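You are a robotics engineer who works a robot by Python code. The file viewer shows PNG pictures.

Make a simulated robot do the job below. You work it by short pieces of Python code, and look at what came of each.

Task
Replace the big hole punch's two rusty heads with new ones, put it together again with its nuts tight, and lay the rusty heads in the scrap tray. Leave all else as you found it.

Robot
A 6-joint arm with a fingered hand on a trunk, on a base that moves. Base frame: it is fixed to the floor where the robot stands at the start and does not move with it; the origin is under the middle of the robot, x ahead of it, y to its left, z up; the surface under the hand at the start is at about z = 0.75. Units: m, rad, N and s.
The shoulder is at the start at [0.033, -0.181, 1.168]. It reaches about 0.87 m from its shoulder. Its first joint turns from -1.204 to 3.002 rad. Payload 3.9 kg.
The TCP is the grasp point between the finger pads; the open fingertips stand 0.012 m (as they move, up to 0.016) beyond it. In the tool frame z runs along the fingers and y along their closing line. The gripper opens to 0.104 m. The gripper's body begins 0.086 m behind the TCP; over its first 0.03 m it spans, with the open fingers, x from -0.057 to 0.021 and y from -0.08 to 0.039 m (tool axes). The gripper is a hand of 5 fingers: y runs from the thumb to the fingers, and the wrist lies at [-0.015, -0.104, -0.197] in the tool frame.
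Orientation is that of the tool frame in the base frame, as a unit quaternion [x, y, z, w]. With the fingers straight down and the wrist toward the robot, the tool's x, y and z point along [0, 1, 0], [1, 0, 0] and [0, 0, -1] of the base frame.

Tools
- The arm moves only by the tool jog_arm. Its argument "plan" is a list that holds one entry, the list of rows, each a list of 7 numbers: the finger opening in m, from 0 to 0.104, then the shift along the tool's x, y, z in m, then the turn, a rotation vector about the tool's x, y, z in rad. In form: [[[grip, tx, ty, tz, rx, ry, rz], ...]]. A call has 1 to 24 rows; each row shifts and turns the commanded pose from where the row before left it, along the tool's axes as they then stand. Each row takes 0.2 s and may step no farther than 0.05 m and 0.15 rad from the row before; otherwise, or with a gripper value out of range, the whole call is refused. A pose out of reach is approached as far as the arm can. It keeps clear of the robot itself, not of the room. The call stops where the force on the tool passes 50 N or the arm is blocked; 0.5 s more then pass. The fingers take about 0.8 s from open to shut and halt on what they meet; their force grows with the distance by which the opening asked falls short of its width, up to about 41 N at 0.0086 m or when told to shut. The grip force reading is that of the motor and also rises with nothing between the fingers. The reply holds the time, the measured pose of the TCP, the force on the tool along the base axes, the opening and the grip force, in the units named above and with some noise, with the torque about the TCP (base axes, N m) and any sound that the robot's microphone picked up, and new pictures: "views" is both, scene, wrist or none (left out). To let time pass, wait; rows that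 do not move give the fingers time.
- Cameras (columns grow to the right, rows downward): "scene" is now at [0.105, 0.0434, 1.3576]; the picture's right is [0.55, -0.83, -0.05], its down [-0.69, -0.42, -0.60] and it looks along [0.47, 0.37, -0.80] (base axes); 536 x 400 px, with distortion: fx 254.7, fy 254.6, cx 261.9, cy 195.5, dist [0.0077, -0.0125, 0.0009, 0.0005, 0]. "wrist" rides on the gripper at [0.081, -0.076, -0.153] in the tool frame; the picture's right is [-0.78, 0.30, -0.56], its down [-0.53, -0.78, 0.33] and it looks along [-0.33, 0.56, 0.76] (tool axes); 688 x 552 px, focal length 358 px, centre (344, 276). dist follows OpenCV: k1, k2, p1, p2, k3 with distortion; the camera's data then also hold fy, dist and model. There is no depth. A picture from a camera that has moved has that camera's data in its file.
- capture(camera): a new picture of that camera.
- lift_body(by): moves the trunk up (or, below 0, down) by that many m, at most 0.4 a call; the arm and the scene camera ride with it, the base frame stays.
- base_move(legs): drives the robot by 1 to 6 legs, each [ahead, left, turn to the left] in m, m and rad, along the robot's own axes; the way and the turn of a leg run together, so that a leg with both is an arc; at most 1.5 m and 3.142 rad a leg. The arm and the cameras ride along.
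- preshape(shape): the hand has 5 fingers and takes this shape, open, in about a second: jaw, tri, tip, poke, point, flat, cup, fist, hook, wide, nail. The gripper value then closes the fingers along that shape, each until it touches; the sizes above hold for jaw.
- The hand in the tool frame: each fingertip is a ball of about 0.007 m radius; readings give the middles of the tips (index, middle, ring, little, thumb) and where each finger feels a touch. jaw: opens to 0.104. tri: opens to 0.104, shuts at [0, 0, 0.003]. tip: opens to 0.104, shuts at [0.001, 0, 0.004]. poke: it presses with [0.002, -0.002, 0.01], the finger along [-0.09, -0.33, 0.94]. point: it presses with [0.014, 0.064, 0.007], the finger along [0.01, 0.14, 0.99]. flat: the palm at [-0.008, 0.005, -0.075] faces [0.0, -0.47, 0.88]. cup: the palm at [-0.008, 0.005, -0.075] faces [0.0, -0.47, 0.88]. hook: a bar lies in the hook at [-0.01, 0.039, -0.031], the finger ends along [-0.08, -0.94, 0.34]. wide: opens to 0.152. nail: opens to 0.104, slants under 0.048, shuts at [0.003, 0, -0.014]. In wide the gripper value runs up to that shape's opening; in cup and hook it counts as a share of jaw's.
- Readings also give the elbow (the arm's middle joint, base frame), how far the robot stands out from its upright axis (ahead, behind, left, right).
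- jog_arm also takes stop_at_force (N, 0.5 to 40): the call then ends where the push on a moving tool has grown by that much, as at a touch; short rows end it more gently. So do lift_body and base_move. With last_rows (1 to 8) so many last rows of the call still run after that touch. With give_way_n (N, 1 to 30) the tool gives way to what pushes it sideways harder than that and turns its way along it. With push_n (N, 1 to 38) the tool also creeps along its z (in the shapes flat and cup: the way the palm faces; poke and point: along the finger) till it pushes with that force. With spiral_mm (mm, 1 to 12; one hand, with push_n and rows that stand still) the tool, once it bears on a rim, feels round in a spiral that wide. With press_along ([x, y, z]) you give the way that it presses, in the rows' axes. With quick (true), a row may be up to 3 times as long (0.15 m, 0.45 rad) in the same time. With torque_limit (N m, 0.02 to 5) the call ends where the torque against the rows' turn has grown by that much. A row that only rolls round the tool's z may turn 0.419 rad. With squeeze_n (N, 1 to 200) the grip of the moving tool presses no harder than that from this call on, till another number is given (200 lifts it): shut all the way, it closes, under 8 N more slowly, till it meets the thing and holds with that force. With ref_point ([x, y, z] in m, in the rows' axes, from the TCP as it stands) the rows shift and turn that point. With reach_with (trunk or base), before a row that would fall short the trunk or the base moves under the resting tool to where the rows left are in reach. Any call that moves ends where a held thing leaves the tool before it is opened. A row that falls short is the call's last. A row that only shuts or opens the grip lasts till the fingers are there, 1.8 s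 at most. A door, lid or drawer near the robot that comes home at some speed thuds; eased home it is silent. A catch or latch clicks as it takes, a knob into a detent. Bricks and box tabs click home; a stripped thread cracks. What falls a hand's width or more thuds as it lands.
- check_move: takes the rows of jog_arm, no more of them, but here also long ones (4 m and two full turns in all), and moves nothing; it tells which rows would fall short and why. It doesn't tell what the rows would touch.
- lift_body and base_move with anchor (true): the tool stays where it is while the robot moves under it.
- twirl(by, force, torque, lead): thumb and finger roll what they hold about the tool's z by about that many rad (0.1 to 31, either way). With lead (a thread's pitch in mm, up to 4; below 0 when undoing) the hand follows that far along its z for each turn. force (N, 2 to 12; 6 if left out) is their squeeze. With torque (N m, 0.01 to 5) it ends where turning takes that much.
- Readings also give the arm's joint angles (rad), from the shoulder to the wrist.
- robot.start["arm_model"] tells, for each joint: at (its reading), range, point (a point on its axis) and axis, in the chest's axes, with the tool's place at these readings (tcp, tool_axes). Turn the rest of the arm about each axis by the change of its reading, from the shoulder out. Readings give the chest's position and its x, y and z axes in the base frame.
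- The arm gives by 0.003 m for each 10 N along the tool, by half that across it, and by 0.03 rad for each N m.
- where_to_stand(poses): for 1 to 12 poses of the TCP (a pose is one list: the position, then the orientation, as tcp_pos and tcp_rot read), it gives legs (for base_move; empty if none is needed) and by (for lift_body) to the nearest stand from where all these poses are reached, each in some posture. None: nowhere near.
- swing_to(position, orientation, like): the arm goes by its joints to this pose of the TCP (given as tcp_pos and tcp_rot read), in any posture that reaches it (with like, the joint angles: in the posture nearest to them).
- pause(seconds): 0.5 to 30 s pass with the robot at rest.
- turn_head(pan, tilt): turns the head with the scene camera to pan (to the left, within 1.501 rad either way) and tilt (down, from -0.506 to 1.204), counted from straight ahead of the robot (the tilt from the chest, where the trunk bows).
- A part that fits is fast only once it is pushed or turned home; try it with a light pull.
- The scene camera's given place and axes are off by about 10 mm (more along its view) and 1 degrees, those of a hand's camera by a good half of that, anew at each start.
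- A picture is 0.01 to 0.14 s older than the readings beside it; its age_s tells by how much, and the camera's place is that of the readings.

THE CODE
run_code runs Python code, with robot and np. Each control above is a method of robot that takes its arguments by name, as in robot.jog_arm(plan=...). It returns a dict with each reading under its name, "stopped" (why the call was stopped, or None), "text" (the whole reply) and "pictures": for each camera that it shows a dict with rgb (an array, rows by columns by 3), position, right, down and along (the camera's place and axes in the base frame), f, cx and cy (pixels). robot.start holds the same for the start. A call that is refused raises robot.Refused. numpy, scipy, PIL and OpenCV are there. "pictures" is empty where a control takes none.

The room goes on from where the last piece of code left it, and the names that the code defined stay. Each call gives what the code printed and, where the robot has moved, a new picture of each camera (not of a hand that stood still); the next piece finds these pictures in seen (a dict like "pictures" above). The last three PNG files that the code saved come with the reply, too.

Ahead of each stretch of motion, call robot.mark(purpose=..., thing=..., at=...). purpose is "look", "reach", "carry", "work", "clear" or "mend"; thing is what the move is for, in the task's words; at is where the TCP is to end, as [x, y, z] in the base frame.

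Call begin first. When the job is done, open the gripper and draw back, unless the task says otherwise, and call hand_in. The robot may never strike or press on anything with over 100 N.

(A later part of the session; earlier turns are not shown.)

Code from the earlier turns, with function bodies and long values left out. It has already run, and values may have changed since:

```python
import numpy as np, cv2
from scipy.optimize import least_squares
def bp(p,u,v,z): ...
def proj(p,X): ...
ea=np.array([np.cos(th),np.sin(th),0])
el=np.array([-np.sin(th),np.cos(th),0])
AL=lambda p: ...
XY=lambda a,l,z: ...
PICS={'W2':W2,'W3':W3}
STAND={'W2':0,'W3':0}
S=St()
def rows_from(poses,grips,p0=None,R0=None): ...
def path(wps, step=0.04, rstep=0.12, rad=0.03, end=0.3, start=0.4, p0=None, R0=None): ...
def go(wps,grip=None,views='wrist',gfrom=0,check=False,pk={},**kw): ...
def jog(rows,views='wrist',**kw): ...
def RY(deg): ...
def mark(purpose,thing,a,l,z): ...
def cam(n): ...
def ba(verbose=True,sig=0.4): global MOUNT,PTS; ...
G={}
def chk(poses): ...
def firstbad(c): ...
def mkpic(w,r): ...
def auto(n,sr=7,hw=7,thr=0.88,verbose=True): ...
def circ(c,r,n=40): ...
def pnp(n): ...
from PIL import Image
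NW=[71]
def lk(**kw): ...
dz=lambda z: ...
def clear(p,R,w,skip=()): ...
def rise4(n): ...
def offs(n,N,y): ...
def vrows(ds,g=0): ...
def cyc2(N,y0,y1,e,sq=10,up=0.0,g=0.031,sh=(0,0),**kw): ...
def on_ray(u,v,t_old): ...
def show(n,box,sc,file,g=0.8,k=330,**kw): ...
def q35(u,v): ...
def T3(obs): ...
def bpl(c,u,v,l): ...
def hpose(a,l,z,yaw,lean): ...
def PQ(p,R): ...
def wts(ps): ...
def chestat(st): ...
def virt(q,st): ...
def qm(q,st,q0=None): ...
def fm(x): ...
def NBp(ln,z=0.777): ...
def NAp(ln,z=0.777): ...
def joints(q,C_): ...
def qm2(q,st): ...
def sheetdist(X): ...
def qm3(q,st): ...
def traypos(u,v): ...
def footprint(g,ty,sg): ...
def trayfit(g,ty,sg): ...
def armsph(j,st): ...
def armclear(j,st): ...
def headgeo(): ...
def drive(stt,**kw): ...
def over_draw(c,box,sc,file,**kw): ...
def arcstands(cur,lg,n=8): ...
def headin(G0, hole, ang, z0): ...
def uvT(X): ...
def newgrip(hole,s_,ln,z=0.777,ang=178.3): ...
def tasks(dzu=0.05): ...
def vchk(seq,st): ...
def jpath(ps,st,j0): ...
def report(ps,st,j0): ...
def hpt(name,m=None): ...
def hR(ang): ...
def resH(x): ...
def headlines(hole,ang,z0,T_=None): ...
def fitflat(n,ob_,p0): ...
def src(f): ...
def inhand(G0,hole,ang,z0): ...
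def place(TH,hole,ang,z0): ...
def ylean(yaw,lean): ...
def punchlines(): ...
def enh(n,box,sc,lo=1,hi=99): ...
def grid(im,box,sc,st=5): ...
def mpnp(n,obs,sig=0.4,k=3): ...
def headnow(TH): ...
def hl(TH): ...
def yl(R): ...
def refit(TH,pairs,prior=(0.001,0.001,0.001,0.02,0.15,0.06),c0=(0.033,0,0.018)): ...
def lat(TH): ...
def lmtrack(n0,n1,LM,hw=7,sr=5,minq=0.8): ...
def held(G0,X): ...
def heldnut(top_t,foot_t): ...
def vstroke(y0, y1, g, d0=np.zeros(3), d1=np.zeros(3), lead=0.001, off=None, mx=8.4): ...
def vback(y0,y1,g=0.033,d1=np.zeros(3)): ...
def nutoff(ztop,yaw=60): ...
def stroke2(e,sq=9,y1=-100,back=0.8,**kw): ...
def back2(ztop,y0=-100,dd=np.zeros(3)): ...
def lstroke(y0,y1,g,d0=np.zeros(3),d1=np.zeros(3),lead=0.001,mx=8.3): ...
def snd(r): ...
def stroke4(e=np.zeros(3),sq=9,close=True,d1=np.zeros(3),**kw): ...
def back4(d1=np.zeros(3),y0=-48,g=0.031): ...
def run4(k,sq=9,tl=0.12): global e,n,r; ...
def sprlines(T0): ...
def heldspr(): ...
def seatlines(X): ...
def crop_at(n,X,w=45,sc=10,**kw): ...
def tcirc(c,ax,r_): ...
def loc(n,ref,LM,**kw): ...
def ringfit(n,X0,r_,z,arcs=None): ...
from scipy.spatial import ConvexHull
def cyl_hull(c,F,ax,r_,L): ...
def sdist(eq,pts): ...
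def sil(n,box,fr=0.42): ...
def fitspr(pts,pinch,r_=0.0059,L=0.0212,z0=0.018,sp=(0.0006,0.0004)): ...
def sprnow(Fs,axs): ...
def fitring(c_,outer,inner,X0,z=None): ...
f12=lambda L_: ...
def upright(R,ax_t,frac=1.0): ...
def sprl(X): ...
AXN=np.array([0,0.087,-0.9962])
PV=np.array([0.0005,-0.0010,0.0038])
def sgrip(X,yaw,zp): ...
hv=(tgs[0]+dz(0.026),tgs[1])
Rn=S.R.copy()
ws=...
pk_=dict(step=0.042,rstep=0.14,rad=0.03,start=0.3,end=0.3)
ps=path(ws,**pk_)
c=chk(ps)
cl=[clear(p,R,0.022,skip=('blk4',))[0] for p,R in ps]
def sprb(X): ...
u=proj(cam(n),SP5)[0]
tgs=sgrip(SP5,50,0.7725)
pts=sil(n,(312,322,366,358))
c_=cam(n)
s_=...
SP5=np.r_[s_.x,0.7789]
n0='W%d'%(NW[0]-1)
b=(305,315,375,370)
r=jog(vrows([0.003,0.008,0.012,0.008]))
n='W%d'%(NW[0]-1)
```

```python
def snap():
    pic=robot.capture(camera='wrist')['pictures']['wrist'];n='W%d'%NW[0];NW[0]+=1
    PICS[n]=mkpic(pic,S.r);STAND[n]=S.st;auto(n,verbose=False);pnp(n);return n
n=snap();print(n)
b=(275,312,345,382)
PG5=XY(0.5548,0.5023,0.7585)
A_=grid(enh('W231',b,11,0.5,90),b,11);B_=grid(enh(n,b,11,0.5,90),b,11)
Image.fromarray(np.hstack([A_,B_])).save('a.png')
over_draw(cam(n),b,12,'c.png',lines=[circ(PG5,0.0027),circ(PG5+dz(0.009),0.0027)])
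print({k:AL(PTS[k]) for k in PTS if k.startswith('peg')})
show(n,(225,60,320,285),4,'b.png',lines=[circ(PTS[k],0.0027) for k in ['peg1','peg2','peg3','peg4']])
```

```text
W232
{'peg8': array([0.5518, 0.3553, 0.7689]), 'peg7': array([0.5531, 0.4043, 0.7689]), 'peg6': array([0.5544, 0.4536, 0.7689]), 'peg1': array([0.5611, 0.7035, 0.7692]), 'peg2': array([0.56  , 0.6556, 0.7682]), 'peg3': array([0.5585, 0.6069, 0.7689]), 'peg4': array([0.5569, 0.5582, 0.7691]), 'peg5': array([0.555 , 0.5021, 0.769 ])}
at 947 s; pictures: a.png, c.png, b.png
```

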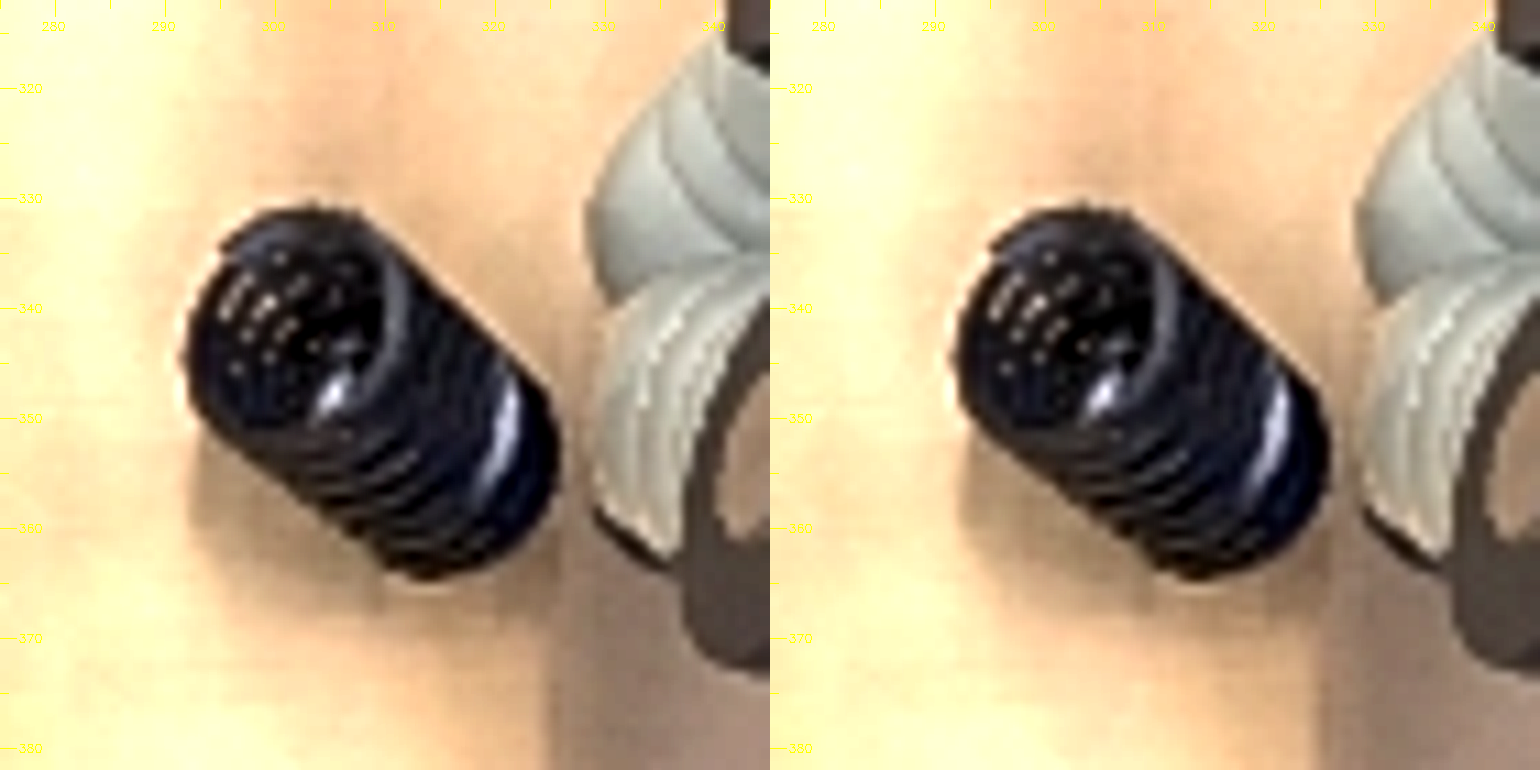

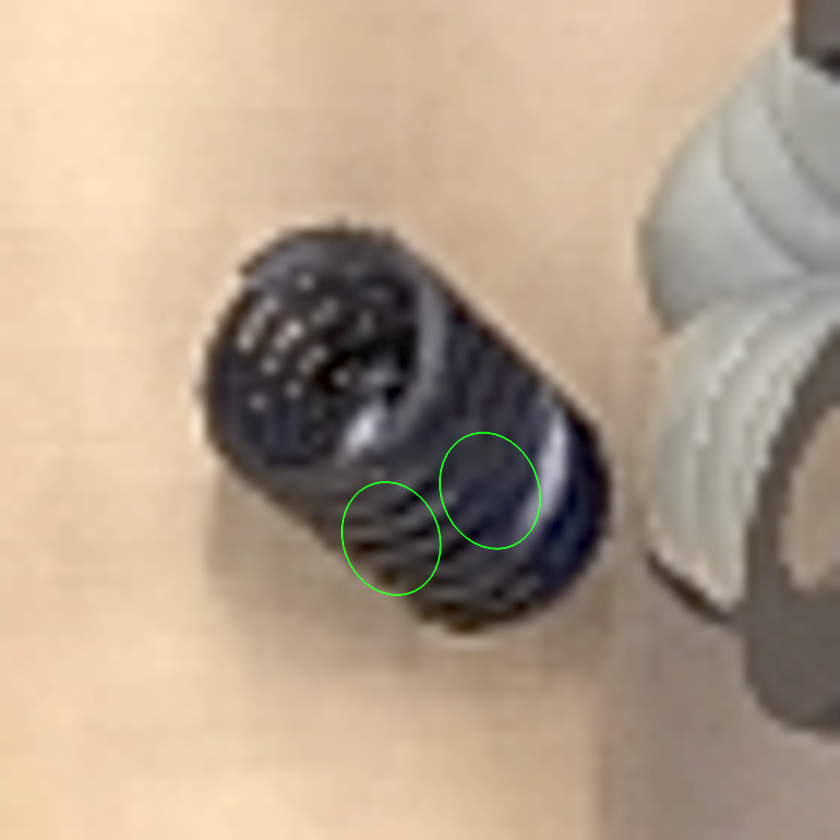

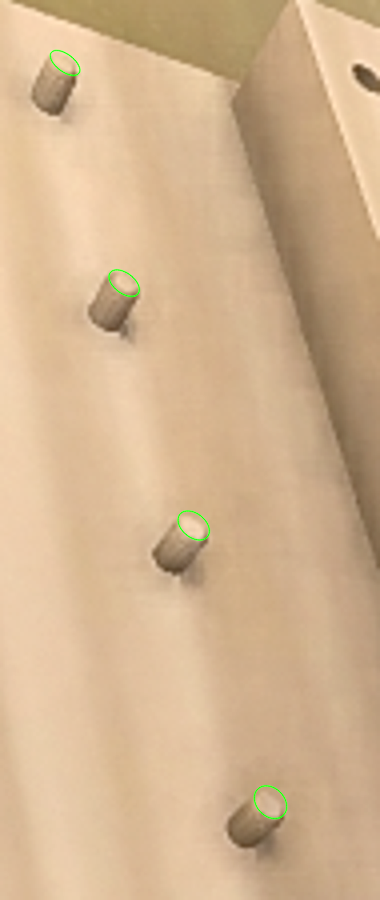

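```python
c_=cam(n);pts=sil(n,(286,325,327,369),fr=0.33)
PGT=XY(0.5549,0.5022,0.769)
def ax_of(tl,az): return np.sin(tl)*(np.cos(az)*ea+np.sin(az)*el)+np.cos(tl)*np.array([0,0,1.])
tt=np.linspace(0,2*np.pi,60);rimP=PGT+0.0025*(np.cos(tt)[:,None]*ea+np.sin(tt)[:,None]*el)
def cons(F,ax):
    d=rimP-F;rad=np.linalg.norm(d-np.outer(d@ax,ax),axis=1)   # peg's top edge against the inner wall
    inner=np.array(tcirc(F+ax*0.0004,ax,0.0047));low=inner[inner[:,2]<PGT[2]]
    gap=np.linalg.norm((low-PGT)[:,:2],axis=1).min()-0.0025 if len(low) else 0.01
    h=np.cross(ax,[0,0,1]);h/=np.linalg.norm(h)
    return rad.max()-0.0047,gap,(F-PGT)@h,np.array(tcirc(F,ax,0.006))[:,2].min()-0.7585
def fit_hang(w):
    def fn(x):
        ax=ax_of(x[3],x[4]);a_,g_,l_,z_=cons(x[:3],ax)
        return np.r_[sdist(cyl_hull(c_,x[:3],ax,0.006,0.0204),pts)/1.0,w[0]*a_/0.0004,w[1]*g_/0.0004,w[2]*l_/0.0006,min(z_,0)/0.0002]
    s_=least_squares(fn,np.r_[PGT-dz(0.004),np.radians(52),np.radians(150)],x_scale=[.001,.001,.001,.05,.05],loss='soft_l1')
    x=s_.x;ax=ax_of(x[3],x[4]);print(w,'foot',AL(x[:3]),'tilt %.1f az %.1f'%tuple(np.degrees(x[3:])),'cons mm',np.round(np.array(cons(x[:3],ax))*1000,1),'res %.2f'%np.std(s_.fun[:-4]),'pinch',AL(x[:3]+0.014*ax));return x[:3],ax
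for w in [(0,0,0),(1,0,0),(0,1,0),(0,0,1),(1,1,1)]: Fh,axh=fit_hang(w)
over_draw(c_,b,12,'c.png',lines=[tcirc(Fh,axh,0.006),tcirc(Fh+axh*0.0204,axh,0.006),tcirc(Fh+axh*0.0204,axh,0.0047),circ(PGT,0.0025),circ(PGT-dz(0.0105),0.0025)])
```

```text
(0, 0, 0) foot [0.5579 0.5018 0.7633] tilt 52.9 az 155.9 cons mm [-0.  -2.1  0.8 -0. ] res 0.38 pinch [0.5477 0.5063 0.7717]
(1, 0, 0) foot [0.5579 0.5018 0.7633] tilt 52.9 az 155.9 cons mm [-0.  -2.1  0.8 -0. ] res 0.38 pinch [0.5477 0.5063 0.7717]
(0, 1, 0) foot [0.5557 0.5017 0.7662] tilt 51.1 az 157.7 cons mm [-1.4 -0.2 -0.2  3.1] res 0.41 pinch [0.5456 0.5058 0.775 ]
(0, 0, 1) foot [0.5572 0.5017 0.7642] tilt 52.4 az 156.3 cons mm [-0.6 -1.7  0.5  0.9] res 0.38 pinch [0.5471 0.5062 0.7727]
(1, 1, 1) foot [0.5564 0.5018 0.7652] tilt 51.3 az 157.3 cons mm [-1.  -0.8  0.2  2. ] res 0.42 pinch [0.5463 0.506  0.7739]
at 947 s; pictures: c.png
```

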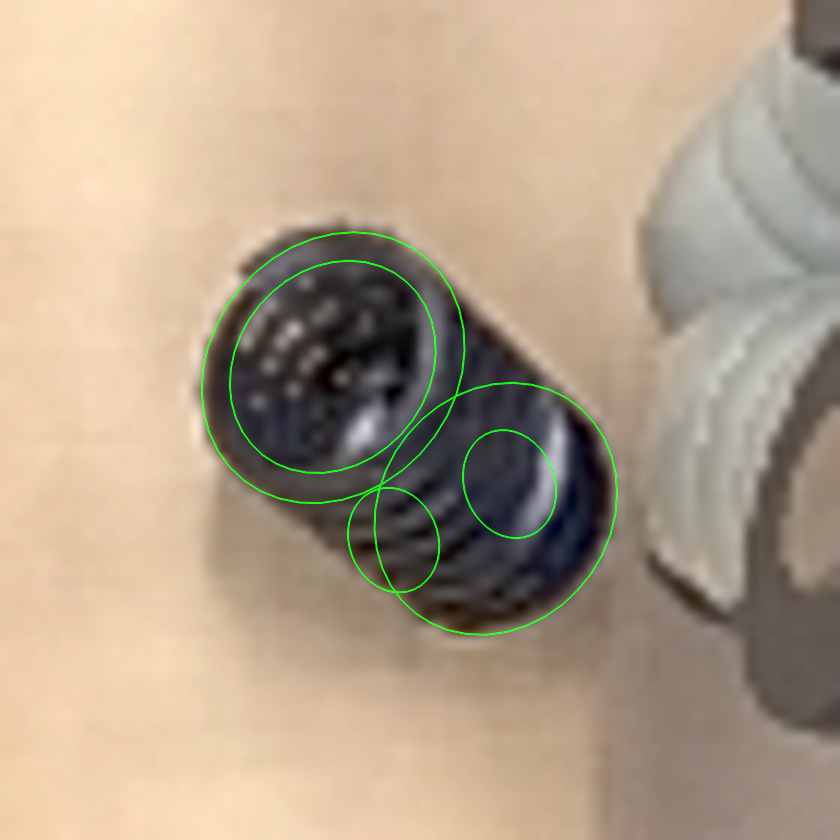

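```python
rim=np.array([(275+u/12,312+v/12) for u,v in [(442,345),(432,400),(405,440),(365,468),(318,482),(432,280),(395,240)]])
def rimd(c,Cc,ax,r_,P):
    U=proj(c,np.array(tcirc(Cc,ax,r_)));return sdist(ConvexHull(U).equations,P)
def fit_hang(w,PG,rp=0.0024,ri=0.0047):
    rimP=PG+rp*(np.cos(tt)[:,None]*ea+np.sin(tt)[:,None]*el)
    def cons(F,ax):
        d=rimP-F;rad=np.linalg.norm(d-np.outer(d@ax,ax),axis=1)
        inner=np.array(tcirc(F+ax*0.0005,ax,ri));low=inner[inner[:,2]<PG[2]]
        gap=np.linalg.norm((low-PG)[:,:2],axis=1).min()-0.0025 if len(low) else 0.01
        h=np.cross(ax,[0,0,1]);h/=np.linalg.norm(h)
        return rad.max()-ri,gap,(F-PG)@h,np.array(tcirc(F,ax,0.006))[:,2].min()-0.7585
    def fn(x):
        ax=ax_of(x[3],x[4]);a_,g_,l_,z_=cons(x[:3],ax)
        return np.r_[sdist(cyl_hull(c_,x[:3],ax,x[5],x[6]),pts)/1.0,rimd(c_,x[:3]+ax*x[6],ax,x[5]-0.0003,rim)/0.4,(x[5]-0.006)/0.0001,(x[6]-0.0204)/0.0005,w[0]*a_/0.0004,w[1]*g_/0.0004,w[2]*l_/0.0006,min(z_,0)/0.0002]
    s_=least_squares(fn,np.r_[PG-dz(0.004),np.radians(52),np.radians(150),0.006,0.0204],x_scale=[.001,.001,.001,.05,.05,.001,.001],loss='soft_l1')
    x=s_.x;ax=ax_of(x[3],x[4]);print(w,'foot',AL(x[:3]),'tilt %.1f az %.1f'%tuple(np.degrees(x[3:5])),x[5:].round(4),'cons mm',np.round(np.array(cons(x[:3],ax))*1000,1),'res %.2f'%np.std(s_.fun[:-6]),'pinch',AL(x[:3]+0.014*ax));return x[:3],ax
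PGT=XY(0.5555,0.5021,0.769)
for w in [(1,0,0),(0,1,0),(0,0,1),(1,1,1)]: Fh,axh=fit_hang(w,PGT)
over_draw(c_,b,12,'c.png',lines=[tcirc(Fh,axh,0.006),tcirc(Fh+axh*0.0204,axh,0.006),tcirc(Fh+axh*0.0204,axh,0.0047),circ(PGT,0.0025),circ(PGT-dz(0.0105),0.0025)])
# where was the peg seen before the spring went on it?
ims=[crop_at(k,PGT,w=22,sc=12,lines=[circ(PGT,0.0025),circ(PGT-dz(0.0105),0.0025)])[0] for k in ['W30','W33','W40']]
Image.fromarray(np.hstack(ims)).save('a.png')
```

```text
(1, 0, 0) foot [0.5579 0.5017 0.7634] tilt 53.7 az 154.7 [0.006  0.0203] cons mm [ 0.  -1.7  0.6  0. ] res 0.41 pinch [0.5477 0.5065 0.7717]
(0, 1, 0) foot [0.5561 0.5014 0.766 ] tilt 53.3 az 155.0 [0.0059 0.0202] cons mm [-1.1 -0.1 -0.4  2.7] res 0.41 pinch [0.5459 0.5061 0.7744]
(0, 0, 1) foot [0.5573 0.5016 0.7642] tilt 53.6 az 154.7 [0.0059 0.0202] cons mm [-0.5 -1.2  0.3  0.9] res 0.41 pinch [0.5471 0.5064 0.7726]
(1, 1, 1) foot [0.5569 0.5016 0.7647] tilt 53.2 az 155.0 [0.0059 0.0202] cons mm [-0.6 -0.7  0.1  1.4] res 0.42 pinch [0.5467 0.5063 0.773 ]
at 947 s; pictures: c.png, a.png
```

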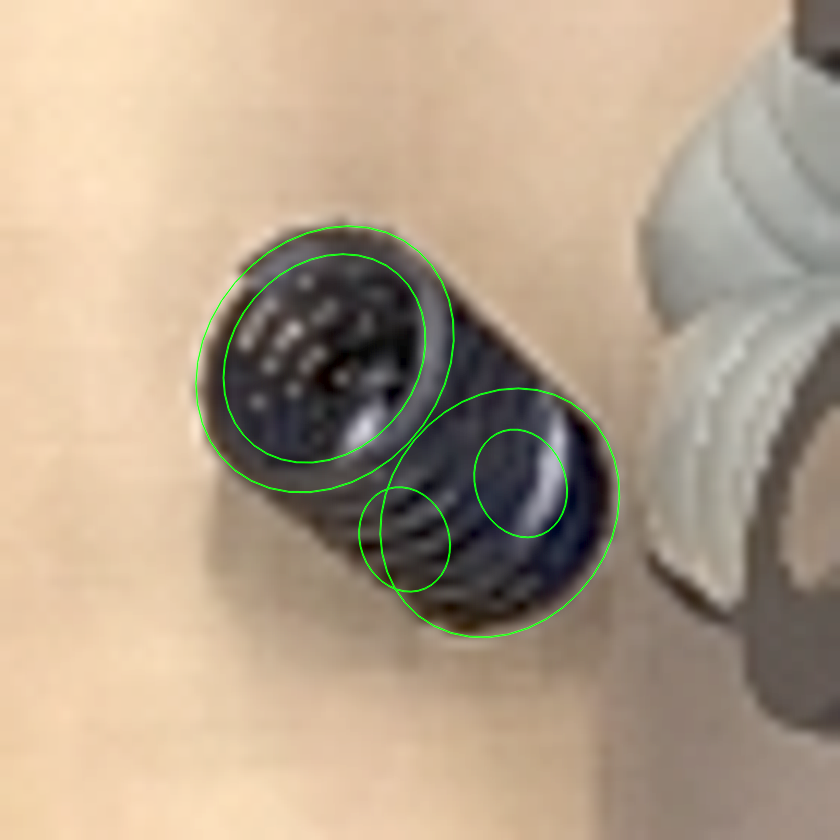

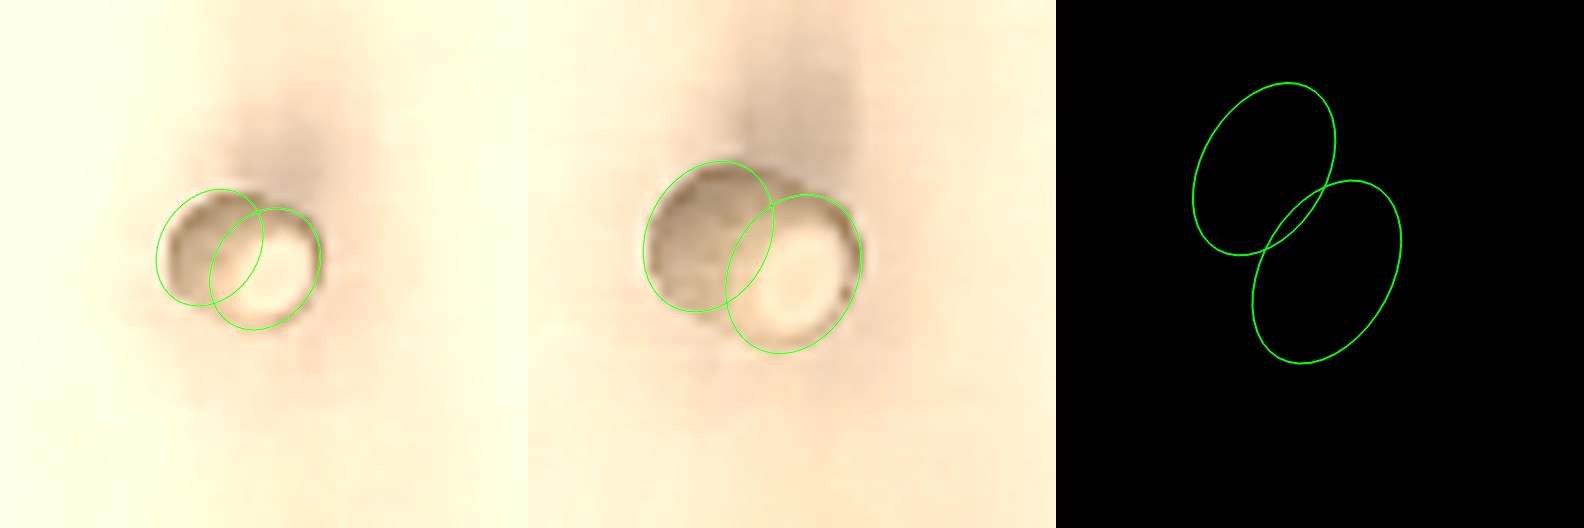

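```python
mark('mend','spring of head 2',0.5467,0.5063,0.777)
AXN=np.array([0,0.055,-0.9985]);PV=np.array([0.0002,-0.0006,0.0037])
Ph=Fh+0.014*axh
def pgrip(P,yaw):
    R=upright(RY(yaw),AXN);return (np.array(P)-R@PV,R)
tgs=pgrip(Ph,65);hv=(tgs[0]+dz(0.020),tgs[1])
c=chk([hv,tgs]);print(c['text'][:50]);assert firstbad(c) is None
r=go([hv],grip=0.023,pk=dict(step=0.01,rstep=0.08))
_=lk();n='W%d'%(NW[0]-1)
u=proj(cam(n),Ph)[0];b=(int(u[0])-35,int(u[1])-30,int(u[0])+45,int(u[1])+40);print(b)
over_draw(cam(n),b,12,'c.png',lines=[tcirc(Fh,axh,0.006),tcirc(Fh+axh*0.0204,axh,0.006)])
Image.fromarray(grid(enh(n,b,12,0.5,90),b,12)).save('b.png')
```

```text
every row is in reach
fingertips at the last pose,
t 949.0 stop None | al [0.5464 0.5061 0.7961] d [ 0.4 -0.6  1.2] yaw 64.9 tilt [0.025 0.054] F [-0.  -0.1  0.1] T [ 0.01 -0.    0.01] w 0.0222 gf 0.0 q [0.471, -0.115, 0.0, 1.491, 0.429, -1.459, -0.846]
  look W233 4 pts; perr [ 0.   0.  -0.1] [-0.1  0.1 -0.2] hand [0.5468 0.5055 0.7963] tilt [0.0238 0.053 ] yaw 64.86
(289, 317, 369, 387)
at 949 s; pictures: scene, wrist, c.png, b.png
```

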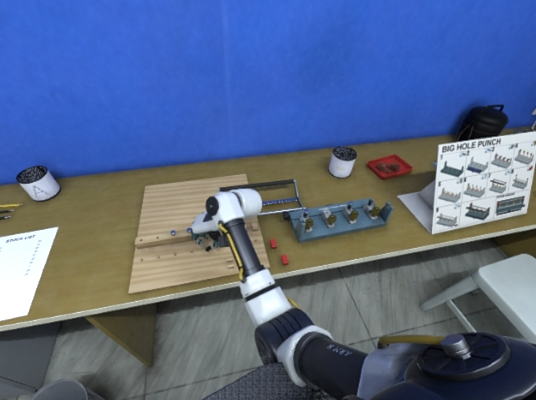

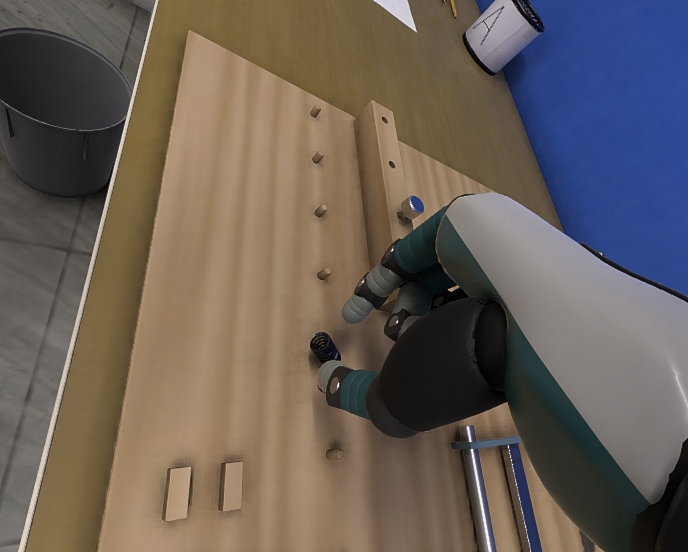

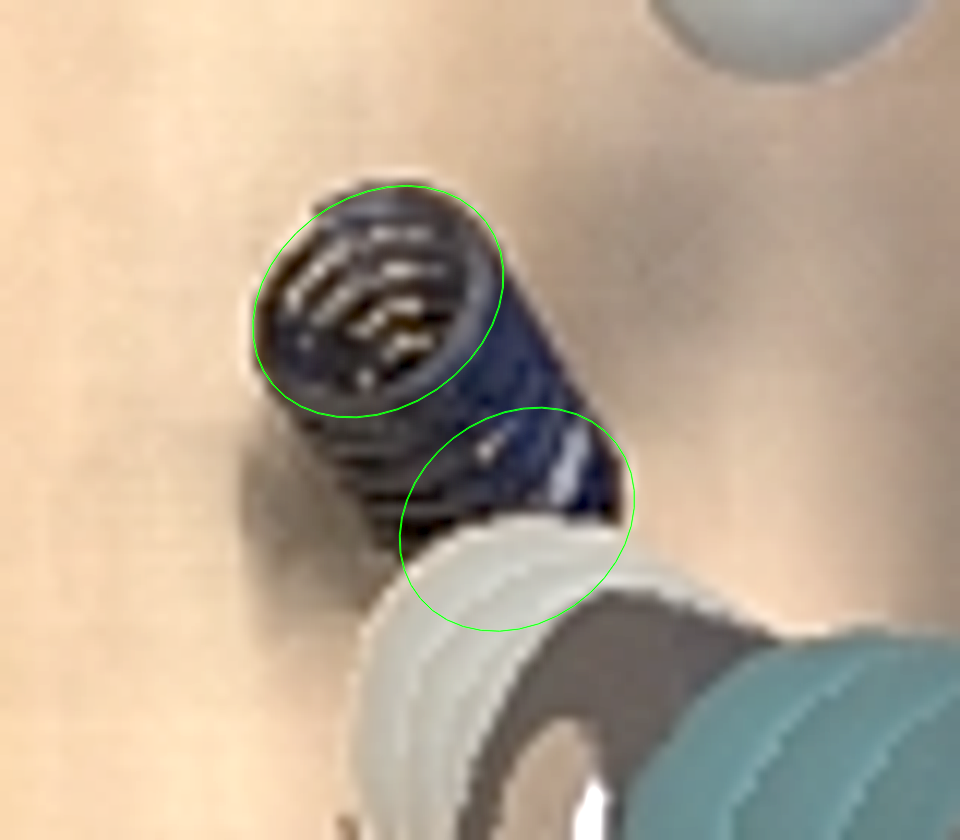

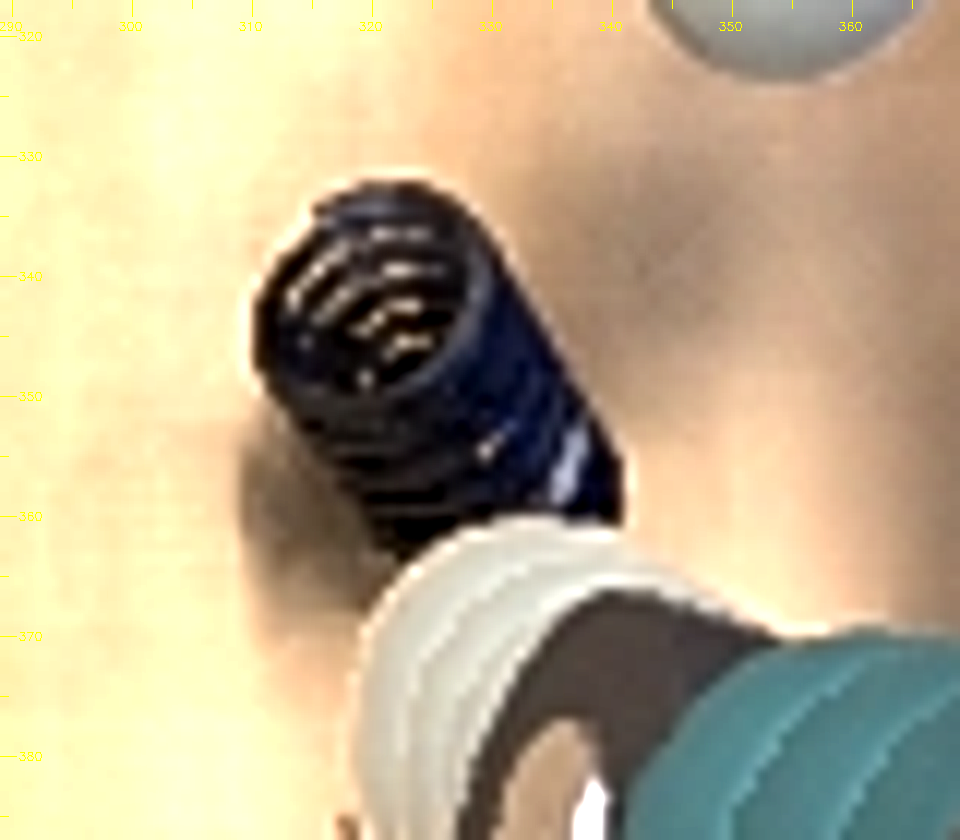

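```python
r=go([tgs],grip=0.023,pk=dict(step=0.010),stop_at_force=2)
_=lk();n='W%d'%(NW[0]-1)
b=(305,305,385,380)
def axis_in_tool(F,ax):
    Ft=S.R.T@(F-S.p);at=S.R.T@ax;nrm=np.cross(at,[0,1,0]);nrm/=np.linalg.norm(nrm)
    s_=((PV-Ft)*[1,0,1])@at/np.linalg.norm(at*[1,0,1])**2;print('along %.1f'%(s_*1000),'miss %.1f'%((Ft-PV)@nrm*1000),'normal',nrm.round(2),'y %.1f'%((Ft+s_*at)[1]*1000),'ax',at.round(2))
axis_in_tool(Fh,axh)
over_draw(cam(n),b,12,'c.png',lines=[tcirc(Fh,axh,0.006),tcirc(Fh+axh*0.0204,axh,0.006)])
```

```text
t 950.3 stop None | al [0.5473 0.5071 0.7765] d [ 1.3  0.5 -0.4] yaw 64.9 tilt [0.024 0.054] F [ 0.5  0.8 -0.3] T [-0.   -0.01  0.03] w 0.0222 gf 0.1 q [0.466, -0.112, 0.0, 1.435, 0.436, -1.405, -0.873]
  look W234 4 pts; perr [ 0.3 -0.4 -0.3] [-0.3  0.1 -0.5] hand [0.5479 0.5066 0.7762] tilt [0.0246 0.053 ] yaw 64.85
along 13.0 miss -0.0 normal [ 0.6 -0.   0.8] y -1.0 ax [ 0.8   0.03 -0.6 ]
at 950 s; pictures: scene, wrist, c.png
```

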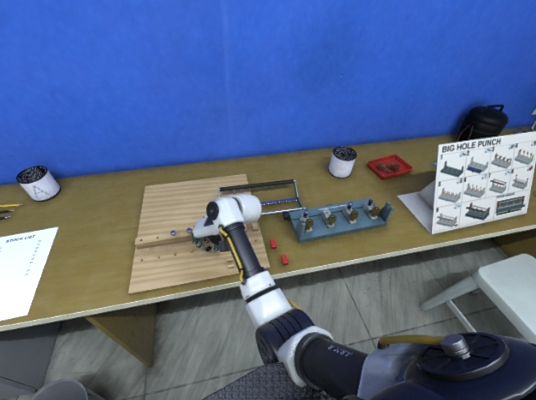

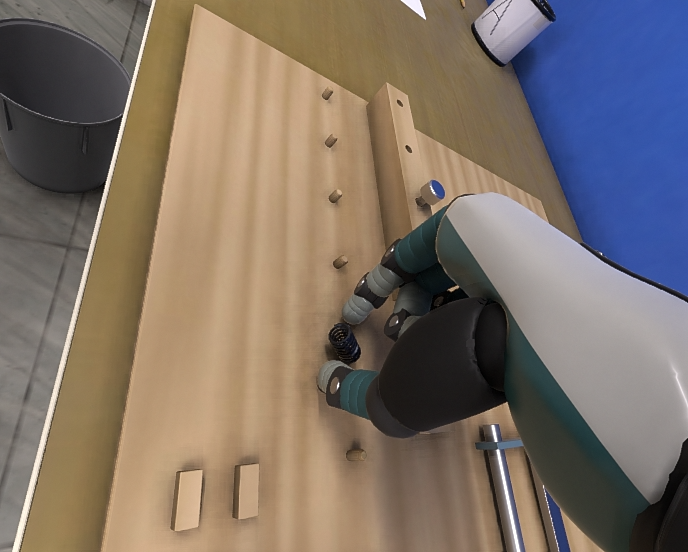

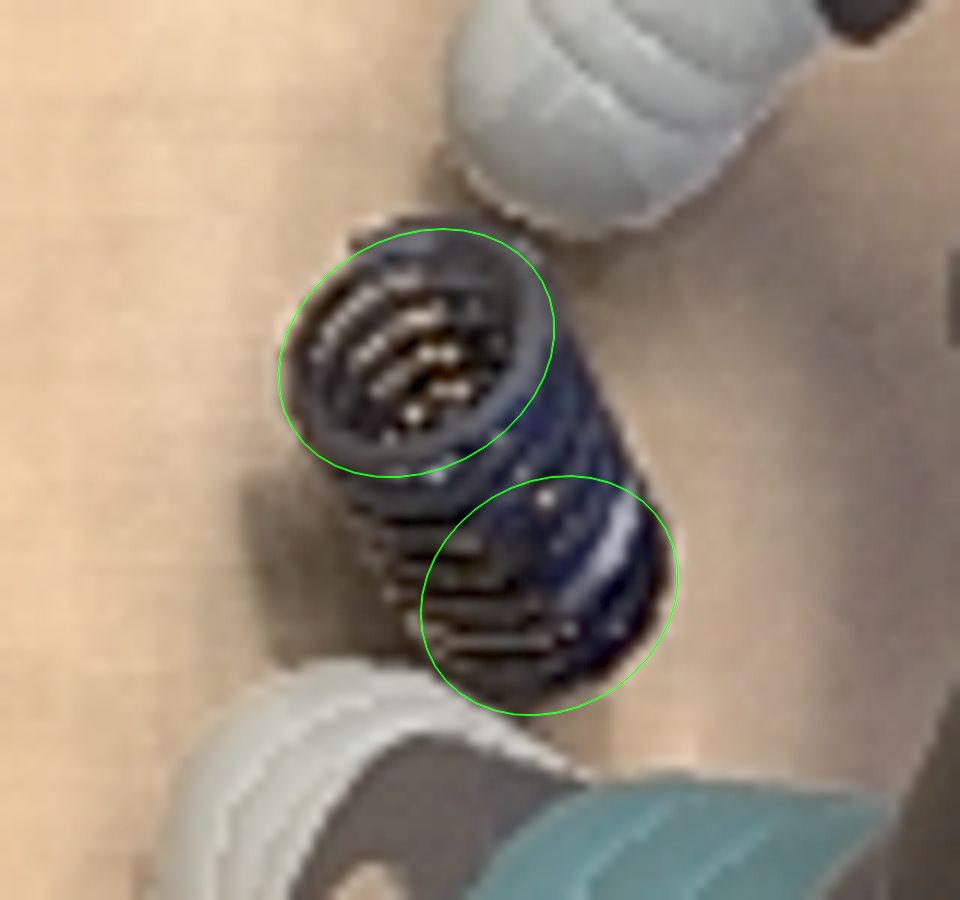

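```python
r=jog([[0,0,0,0,0,0,0]],squeeze_n=4)
_=lk();n='W%d'%(NW[0]-1);print(r['fingertips'][0],r['fingertips'][4])
over_draw(cam(n),b,12,'c.png',lines=[tcirc(Fh,axh,0.006),tcirc(Fh+axh*0.0204,axh,0.006)])
```

```text
t 951.4 stop None | al [0.5475 0.5072 0.7768] d [ 1.2  0.6 -0.5] yaw 64.9 tilt [0.025 0.054] F [-0.5  0.4 -0.1] T [-0.01  0.01  0.  ] w 0.0088 gf 4.1 q [0.466, -0.112, 0.0, 1.436, 0.436, -1.405, -0.873]
   > mean force: [0.08, -0.17, 0.0]
   > touch: [[0.0003, 0.0045, 0.0026], -, -, -, [-0.0002, -0.0078, 0.0035]]
  look W235 4 pts; perr [ 0.2 -0.3 -0.3] [-0.2  0.1 -0.5] hand [0.548  0.5068 0.7765] tilt [0.0248 0.0526] yaw 64.89
[0.0011, 0.0095, 0.0045] [0.0002, -0.0129, 0.0028]
at 951 s; pictures: scene, wrist, c.png
```

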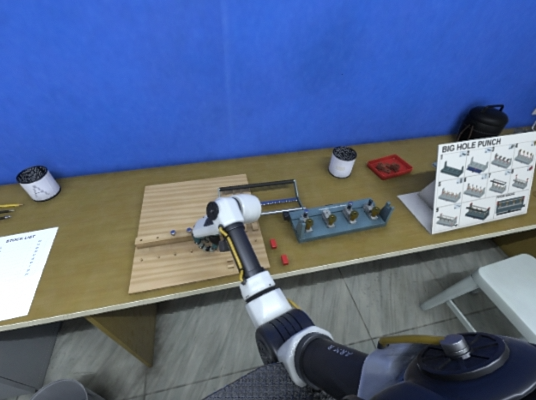

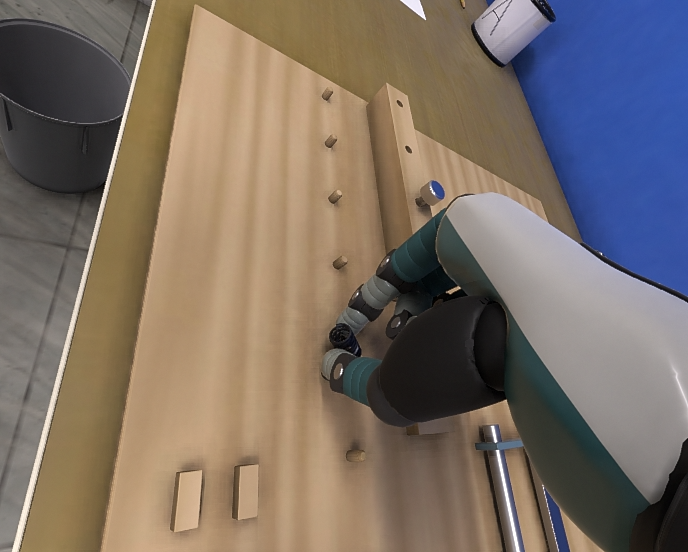

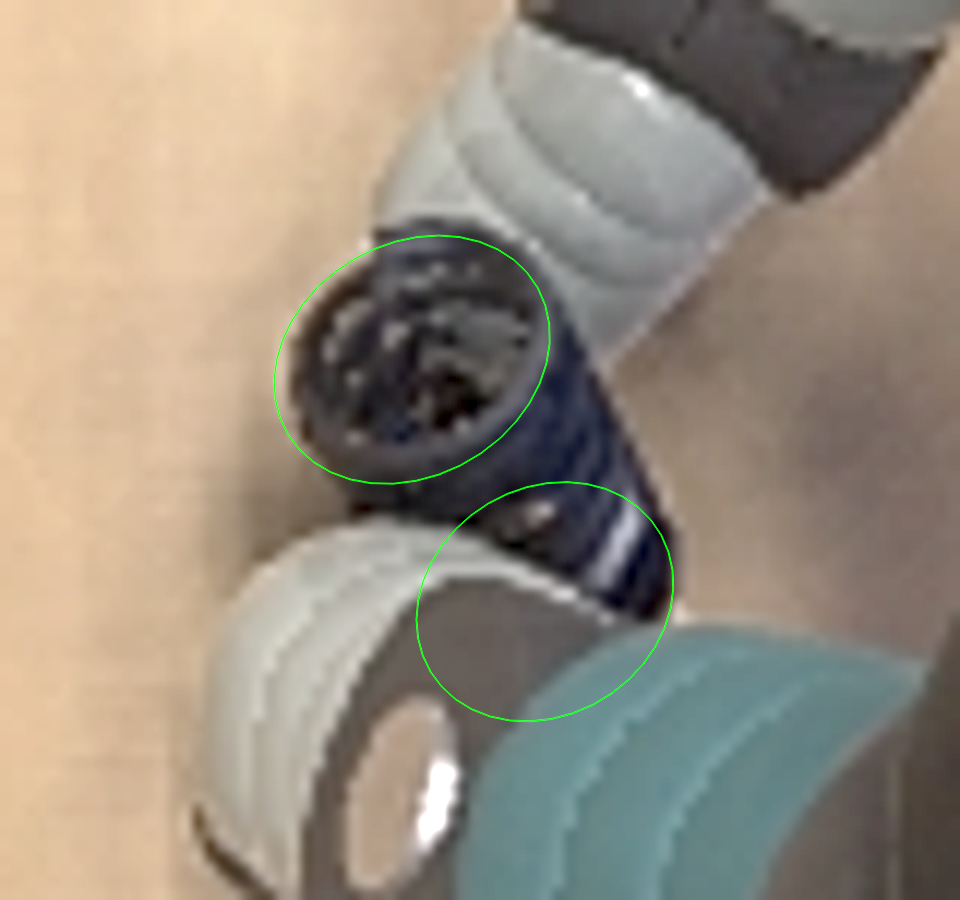

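```python
hd=np.cos(np.radians(155))*ea+np.sin(np.radians(155))*el;ld=np.cross([0,0,1],hd)
PGT=XY(0.5556,0.5021,0.769)
Pn=S.p+S.R@np.array([0.0003,-0.0015,0.0035]);h0=(Pn-PGT)@hd;l0=(Pn-PGT)@ld;print(h0,l0,Pn[2])
Rn=S.R.copy();ps=[]
for t,zz in ((0.08,0.0003),(0.22,0.0008),(0.38,0.0011),(0.55,0.0012),(0.72,0.0011),(0.88,0.0008),(1,0.0005)):
    ps.append((S.p+hd*(-0.0018-h0)*t-ld*l0*0.5*t+dz(zz),Rn))
r=jog(rows_from(ps,[0]*len(ps)),stop_at_force=2.5)
_=lk();n='W%d'%(NW[0]-1);print(r['fingertips'][0],r['fingertips'][4])
Pn=S.p+S.R@np.array([0.0003,-0.0015,0.0035]);print((Pn-PGT)@hd,(Pn-PGT)@ld,Pn[2])
b=(305,310,380,375)
Image.fromarray(grid(enh(n,b,13,0.5,90),b,13)).save('b.png')
```

```text
0.0091927443510917 0.0002364199458473305 0.7728818598006582
t 953.2 stop None | al [0.5569 0.5028 0.7767] d [ 0.  -0.3 -0.1] yaw 64.9 tilt [0.023 0.055] F [-0.5  0.2 -0.6] T [-0.    0.02 -0.02] w 0.0068 gf 4.1 q [0.494, -0.093, 0.0, 1.395, 0.457, -1.395, -0.878]
   > touch: [[0.0004, 0.0049, 0.0038], -, -, -, [0.0019, -0.0074, 0.0029]]
  look W236 4 pts; perr [ 0.4 -0.1  0.1] [ 0.2 -0.  -0.6] hand [0.5574 0.5021 0.7766] tilt [0.0232 0.053 ] yaw 64.88
[0.0007, 0.0102, 0.0045] [0.0006, -0.013, 0.0034]
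-0.0013169011359023836 0.0005479411519508356 0.773037853458976
at 953 s; pictures: scene, wrist, b.png
```

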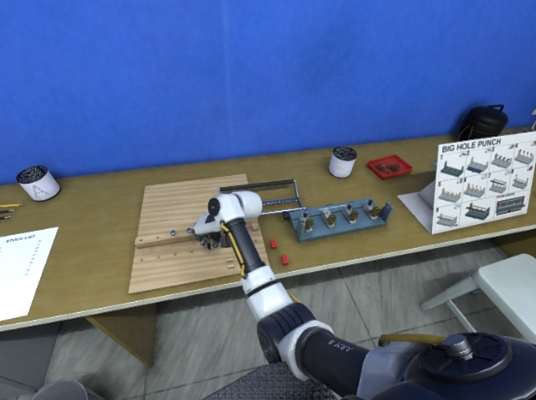

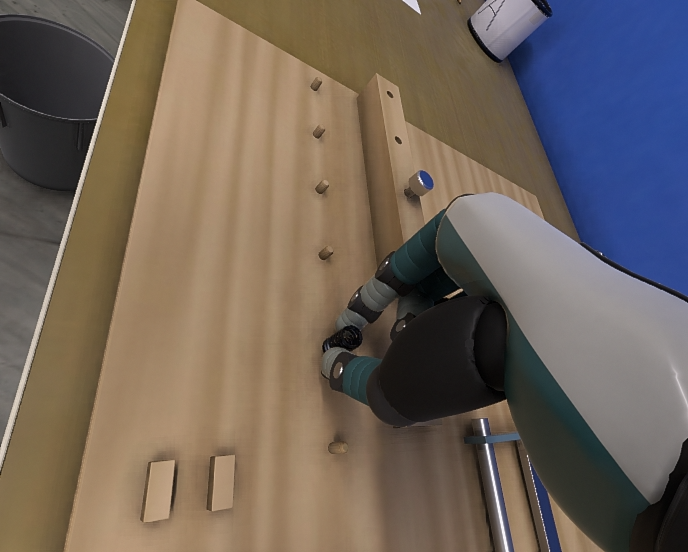

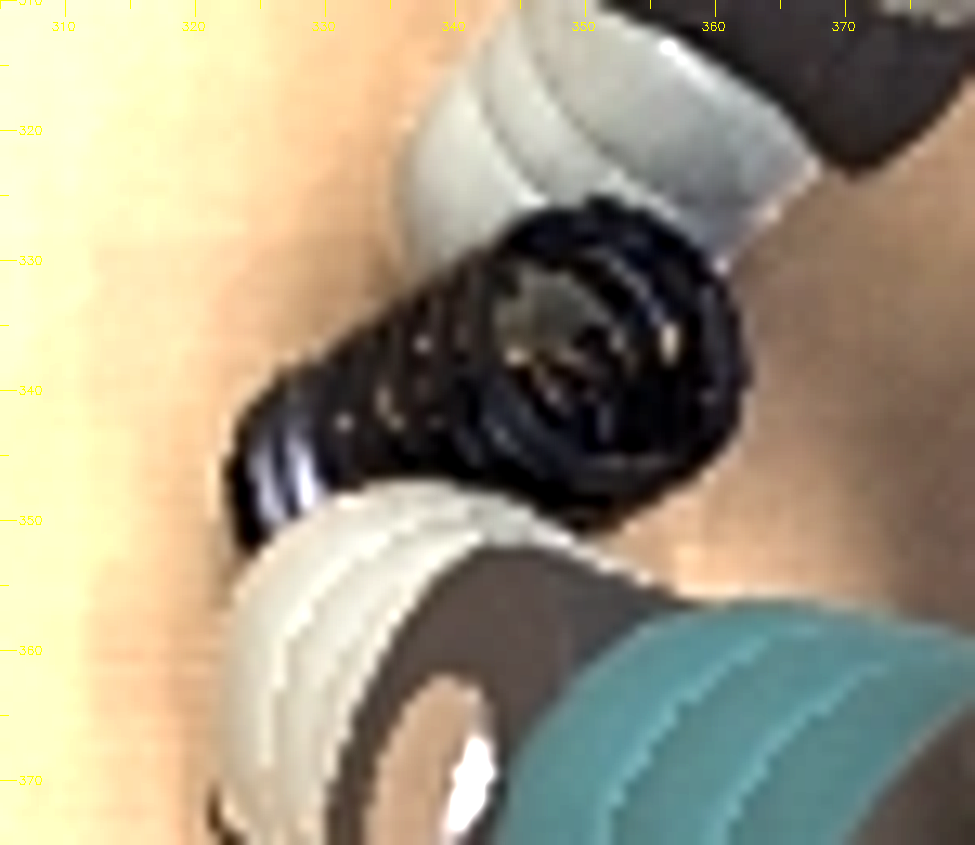

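```python
p236=[(350.8,325.2),(358.1,327.5),(361.9,333.8),(362.5,338.8),(360.4,344.6),(355,348.7),(345.8,326.8),(337.3,331.9),(330.4,336.9),(325,340.2),(322.7,344.2),(322.3,347.7),(323.5,352.2)]
Fs,axs=fitspr(p236,(0.0012,-0.0013),r_=0.006,L=0.0204)
Fw=S.p+S.R@Fs;aw=S.R@axs;print(AL(Fw),'tilt',np.degrees(RY(65).T@aw)[:2].round(1),(Fw-PGT)@hd,(Fw-PGT)@ld)
over_draw(cam(n),b,12,'c.png',lines=[tcirc(Fw,aw,0.006),tcirc(Fw+aw*0.0204,aw,0.006)])
```

```text
foot tool [-0.3 -2.5 14.8] ax [ 0.078  0.106 -0.991] sd [0.3 0.3 0.6 0.7 1.2] res 0.33
[0.557  0.5005 0.7617] tilt [4.4 2.8] -0.0019310095724266528 0.000901226453720363
at 953 s; pictures: c.png
```

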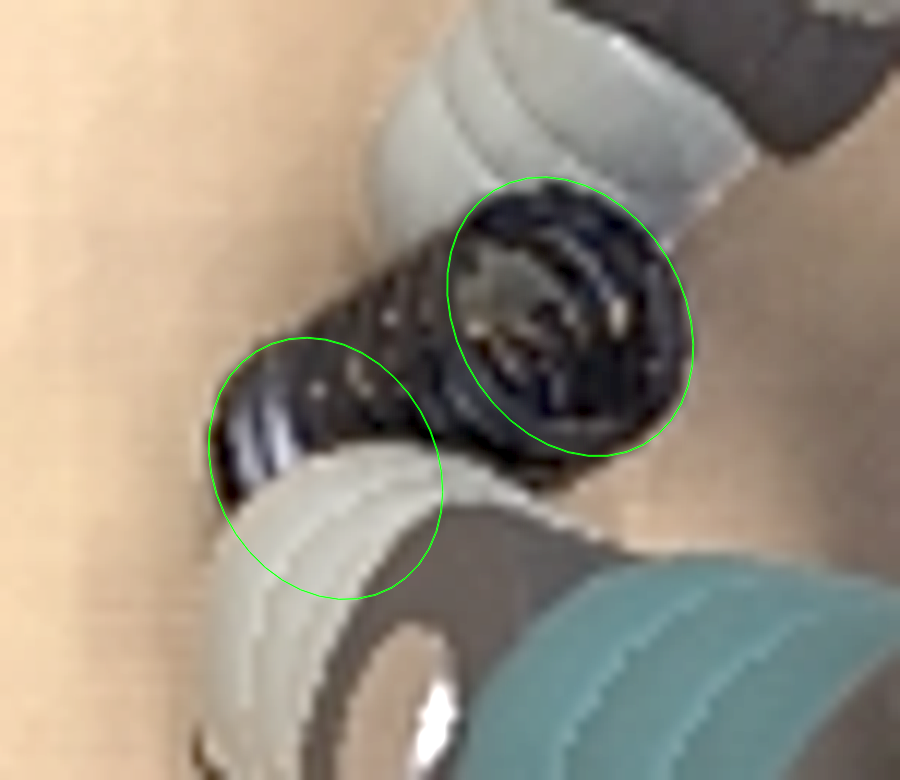

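```python
mark('carry','spring of head 2',0.5835,0.099,0.815)
r=jog(vrows([0.003,0.007,0.011,0.008]),squeeze_n=5)
_=lk();n='W%d'%(NW[0]-1);print(r['fingertips'][0],r['fingertips'][4])
def heldcyl(F,ax,r_=0.006,L=0.0204): 
    Fw=S.p+S.R@F;aw=S.R@ax;return [tcirc(Fw,aw,r_),tcirc(Fw+aw*L,aw,r_)]
over_draw(cam(n),b,12,'c.png',lines=heldcyl(Fs,axs))
```

```text
t 954.4 stop None | al [0.557  0.5012 0.8051] d [ 2.  -0.8 -0.1] yaw 65.3 tilt [0.021 0.046] F [-0.2 -0.7  0.2] T [-0.01  0.01  0.01] w 0.0068 gf 4.9 q [0.511, -0.098, 0.0, 1.463, 0.442, -1.478, -0.845]
   > touch: [[-0.0001, 0.0038, 0.0041], -, -, -, [0.0002, -0.0067, 0.0028]]
  look W237 4 pts; perr [-0.1  0.3  0.4] [ 0.4 -0.1  0.4] hand [0.5576 0.5012 0.8057] tilt [0.0217 0.0461] yaw 65.34
[0.0012, 0.0094, 0.0044] [-0.0003, -0.013, 0.0023]
at 954 s; pictures: scene, wrist, c.png
```

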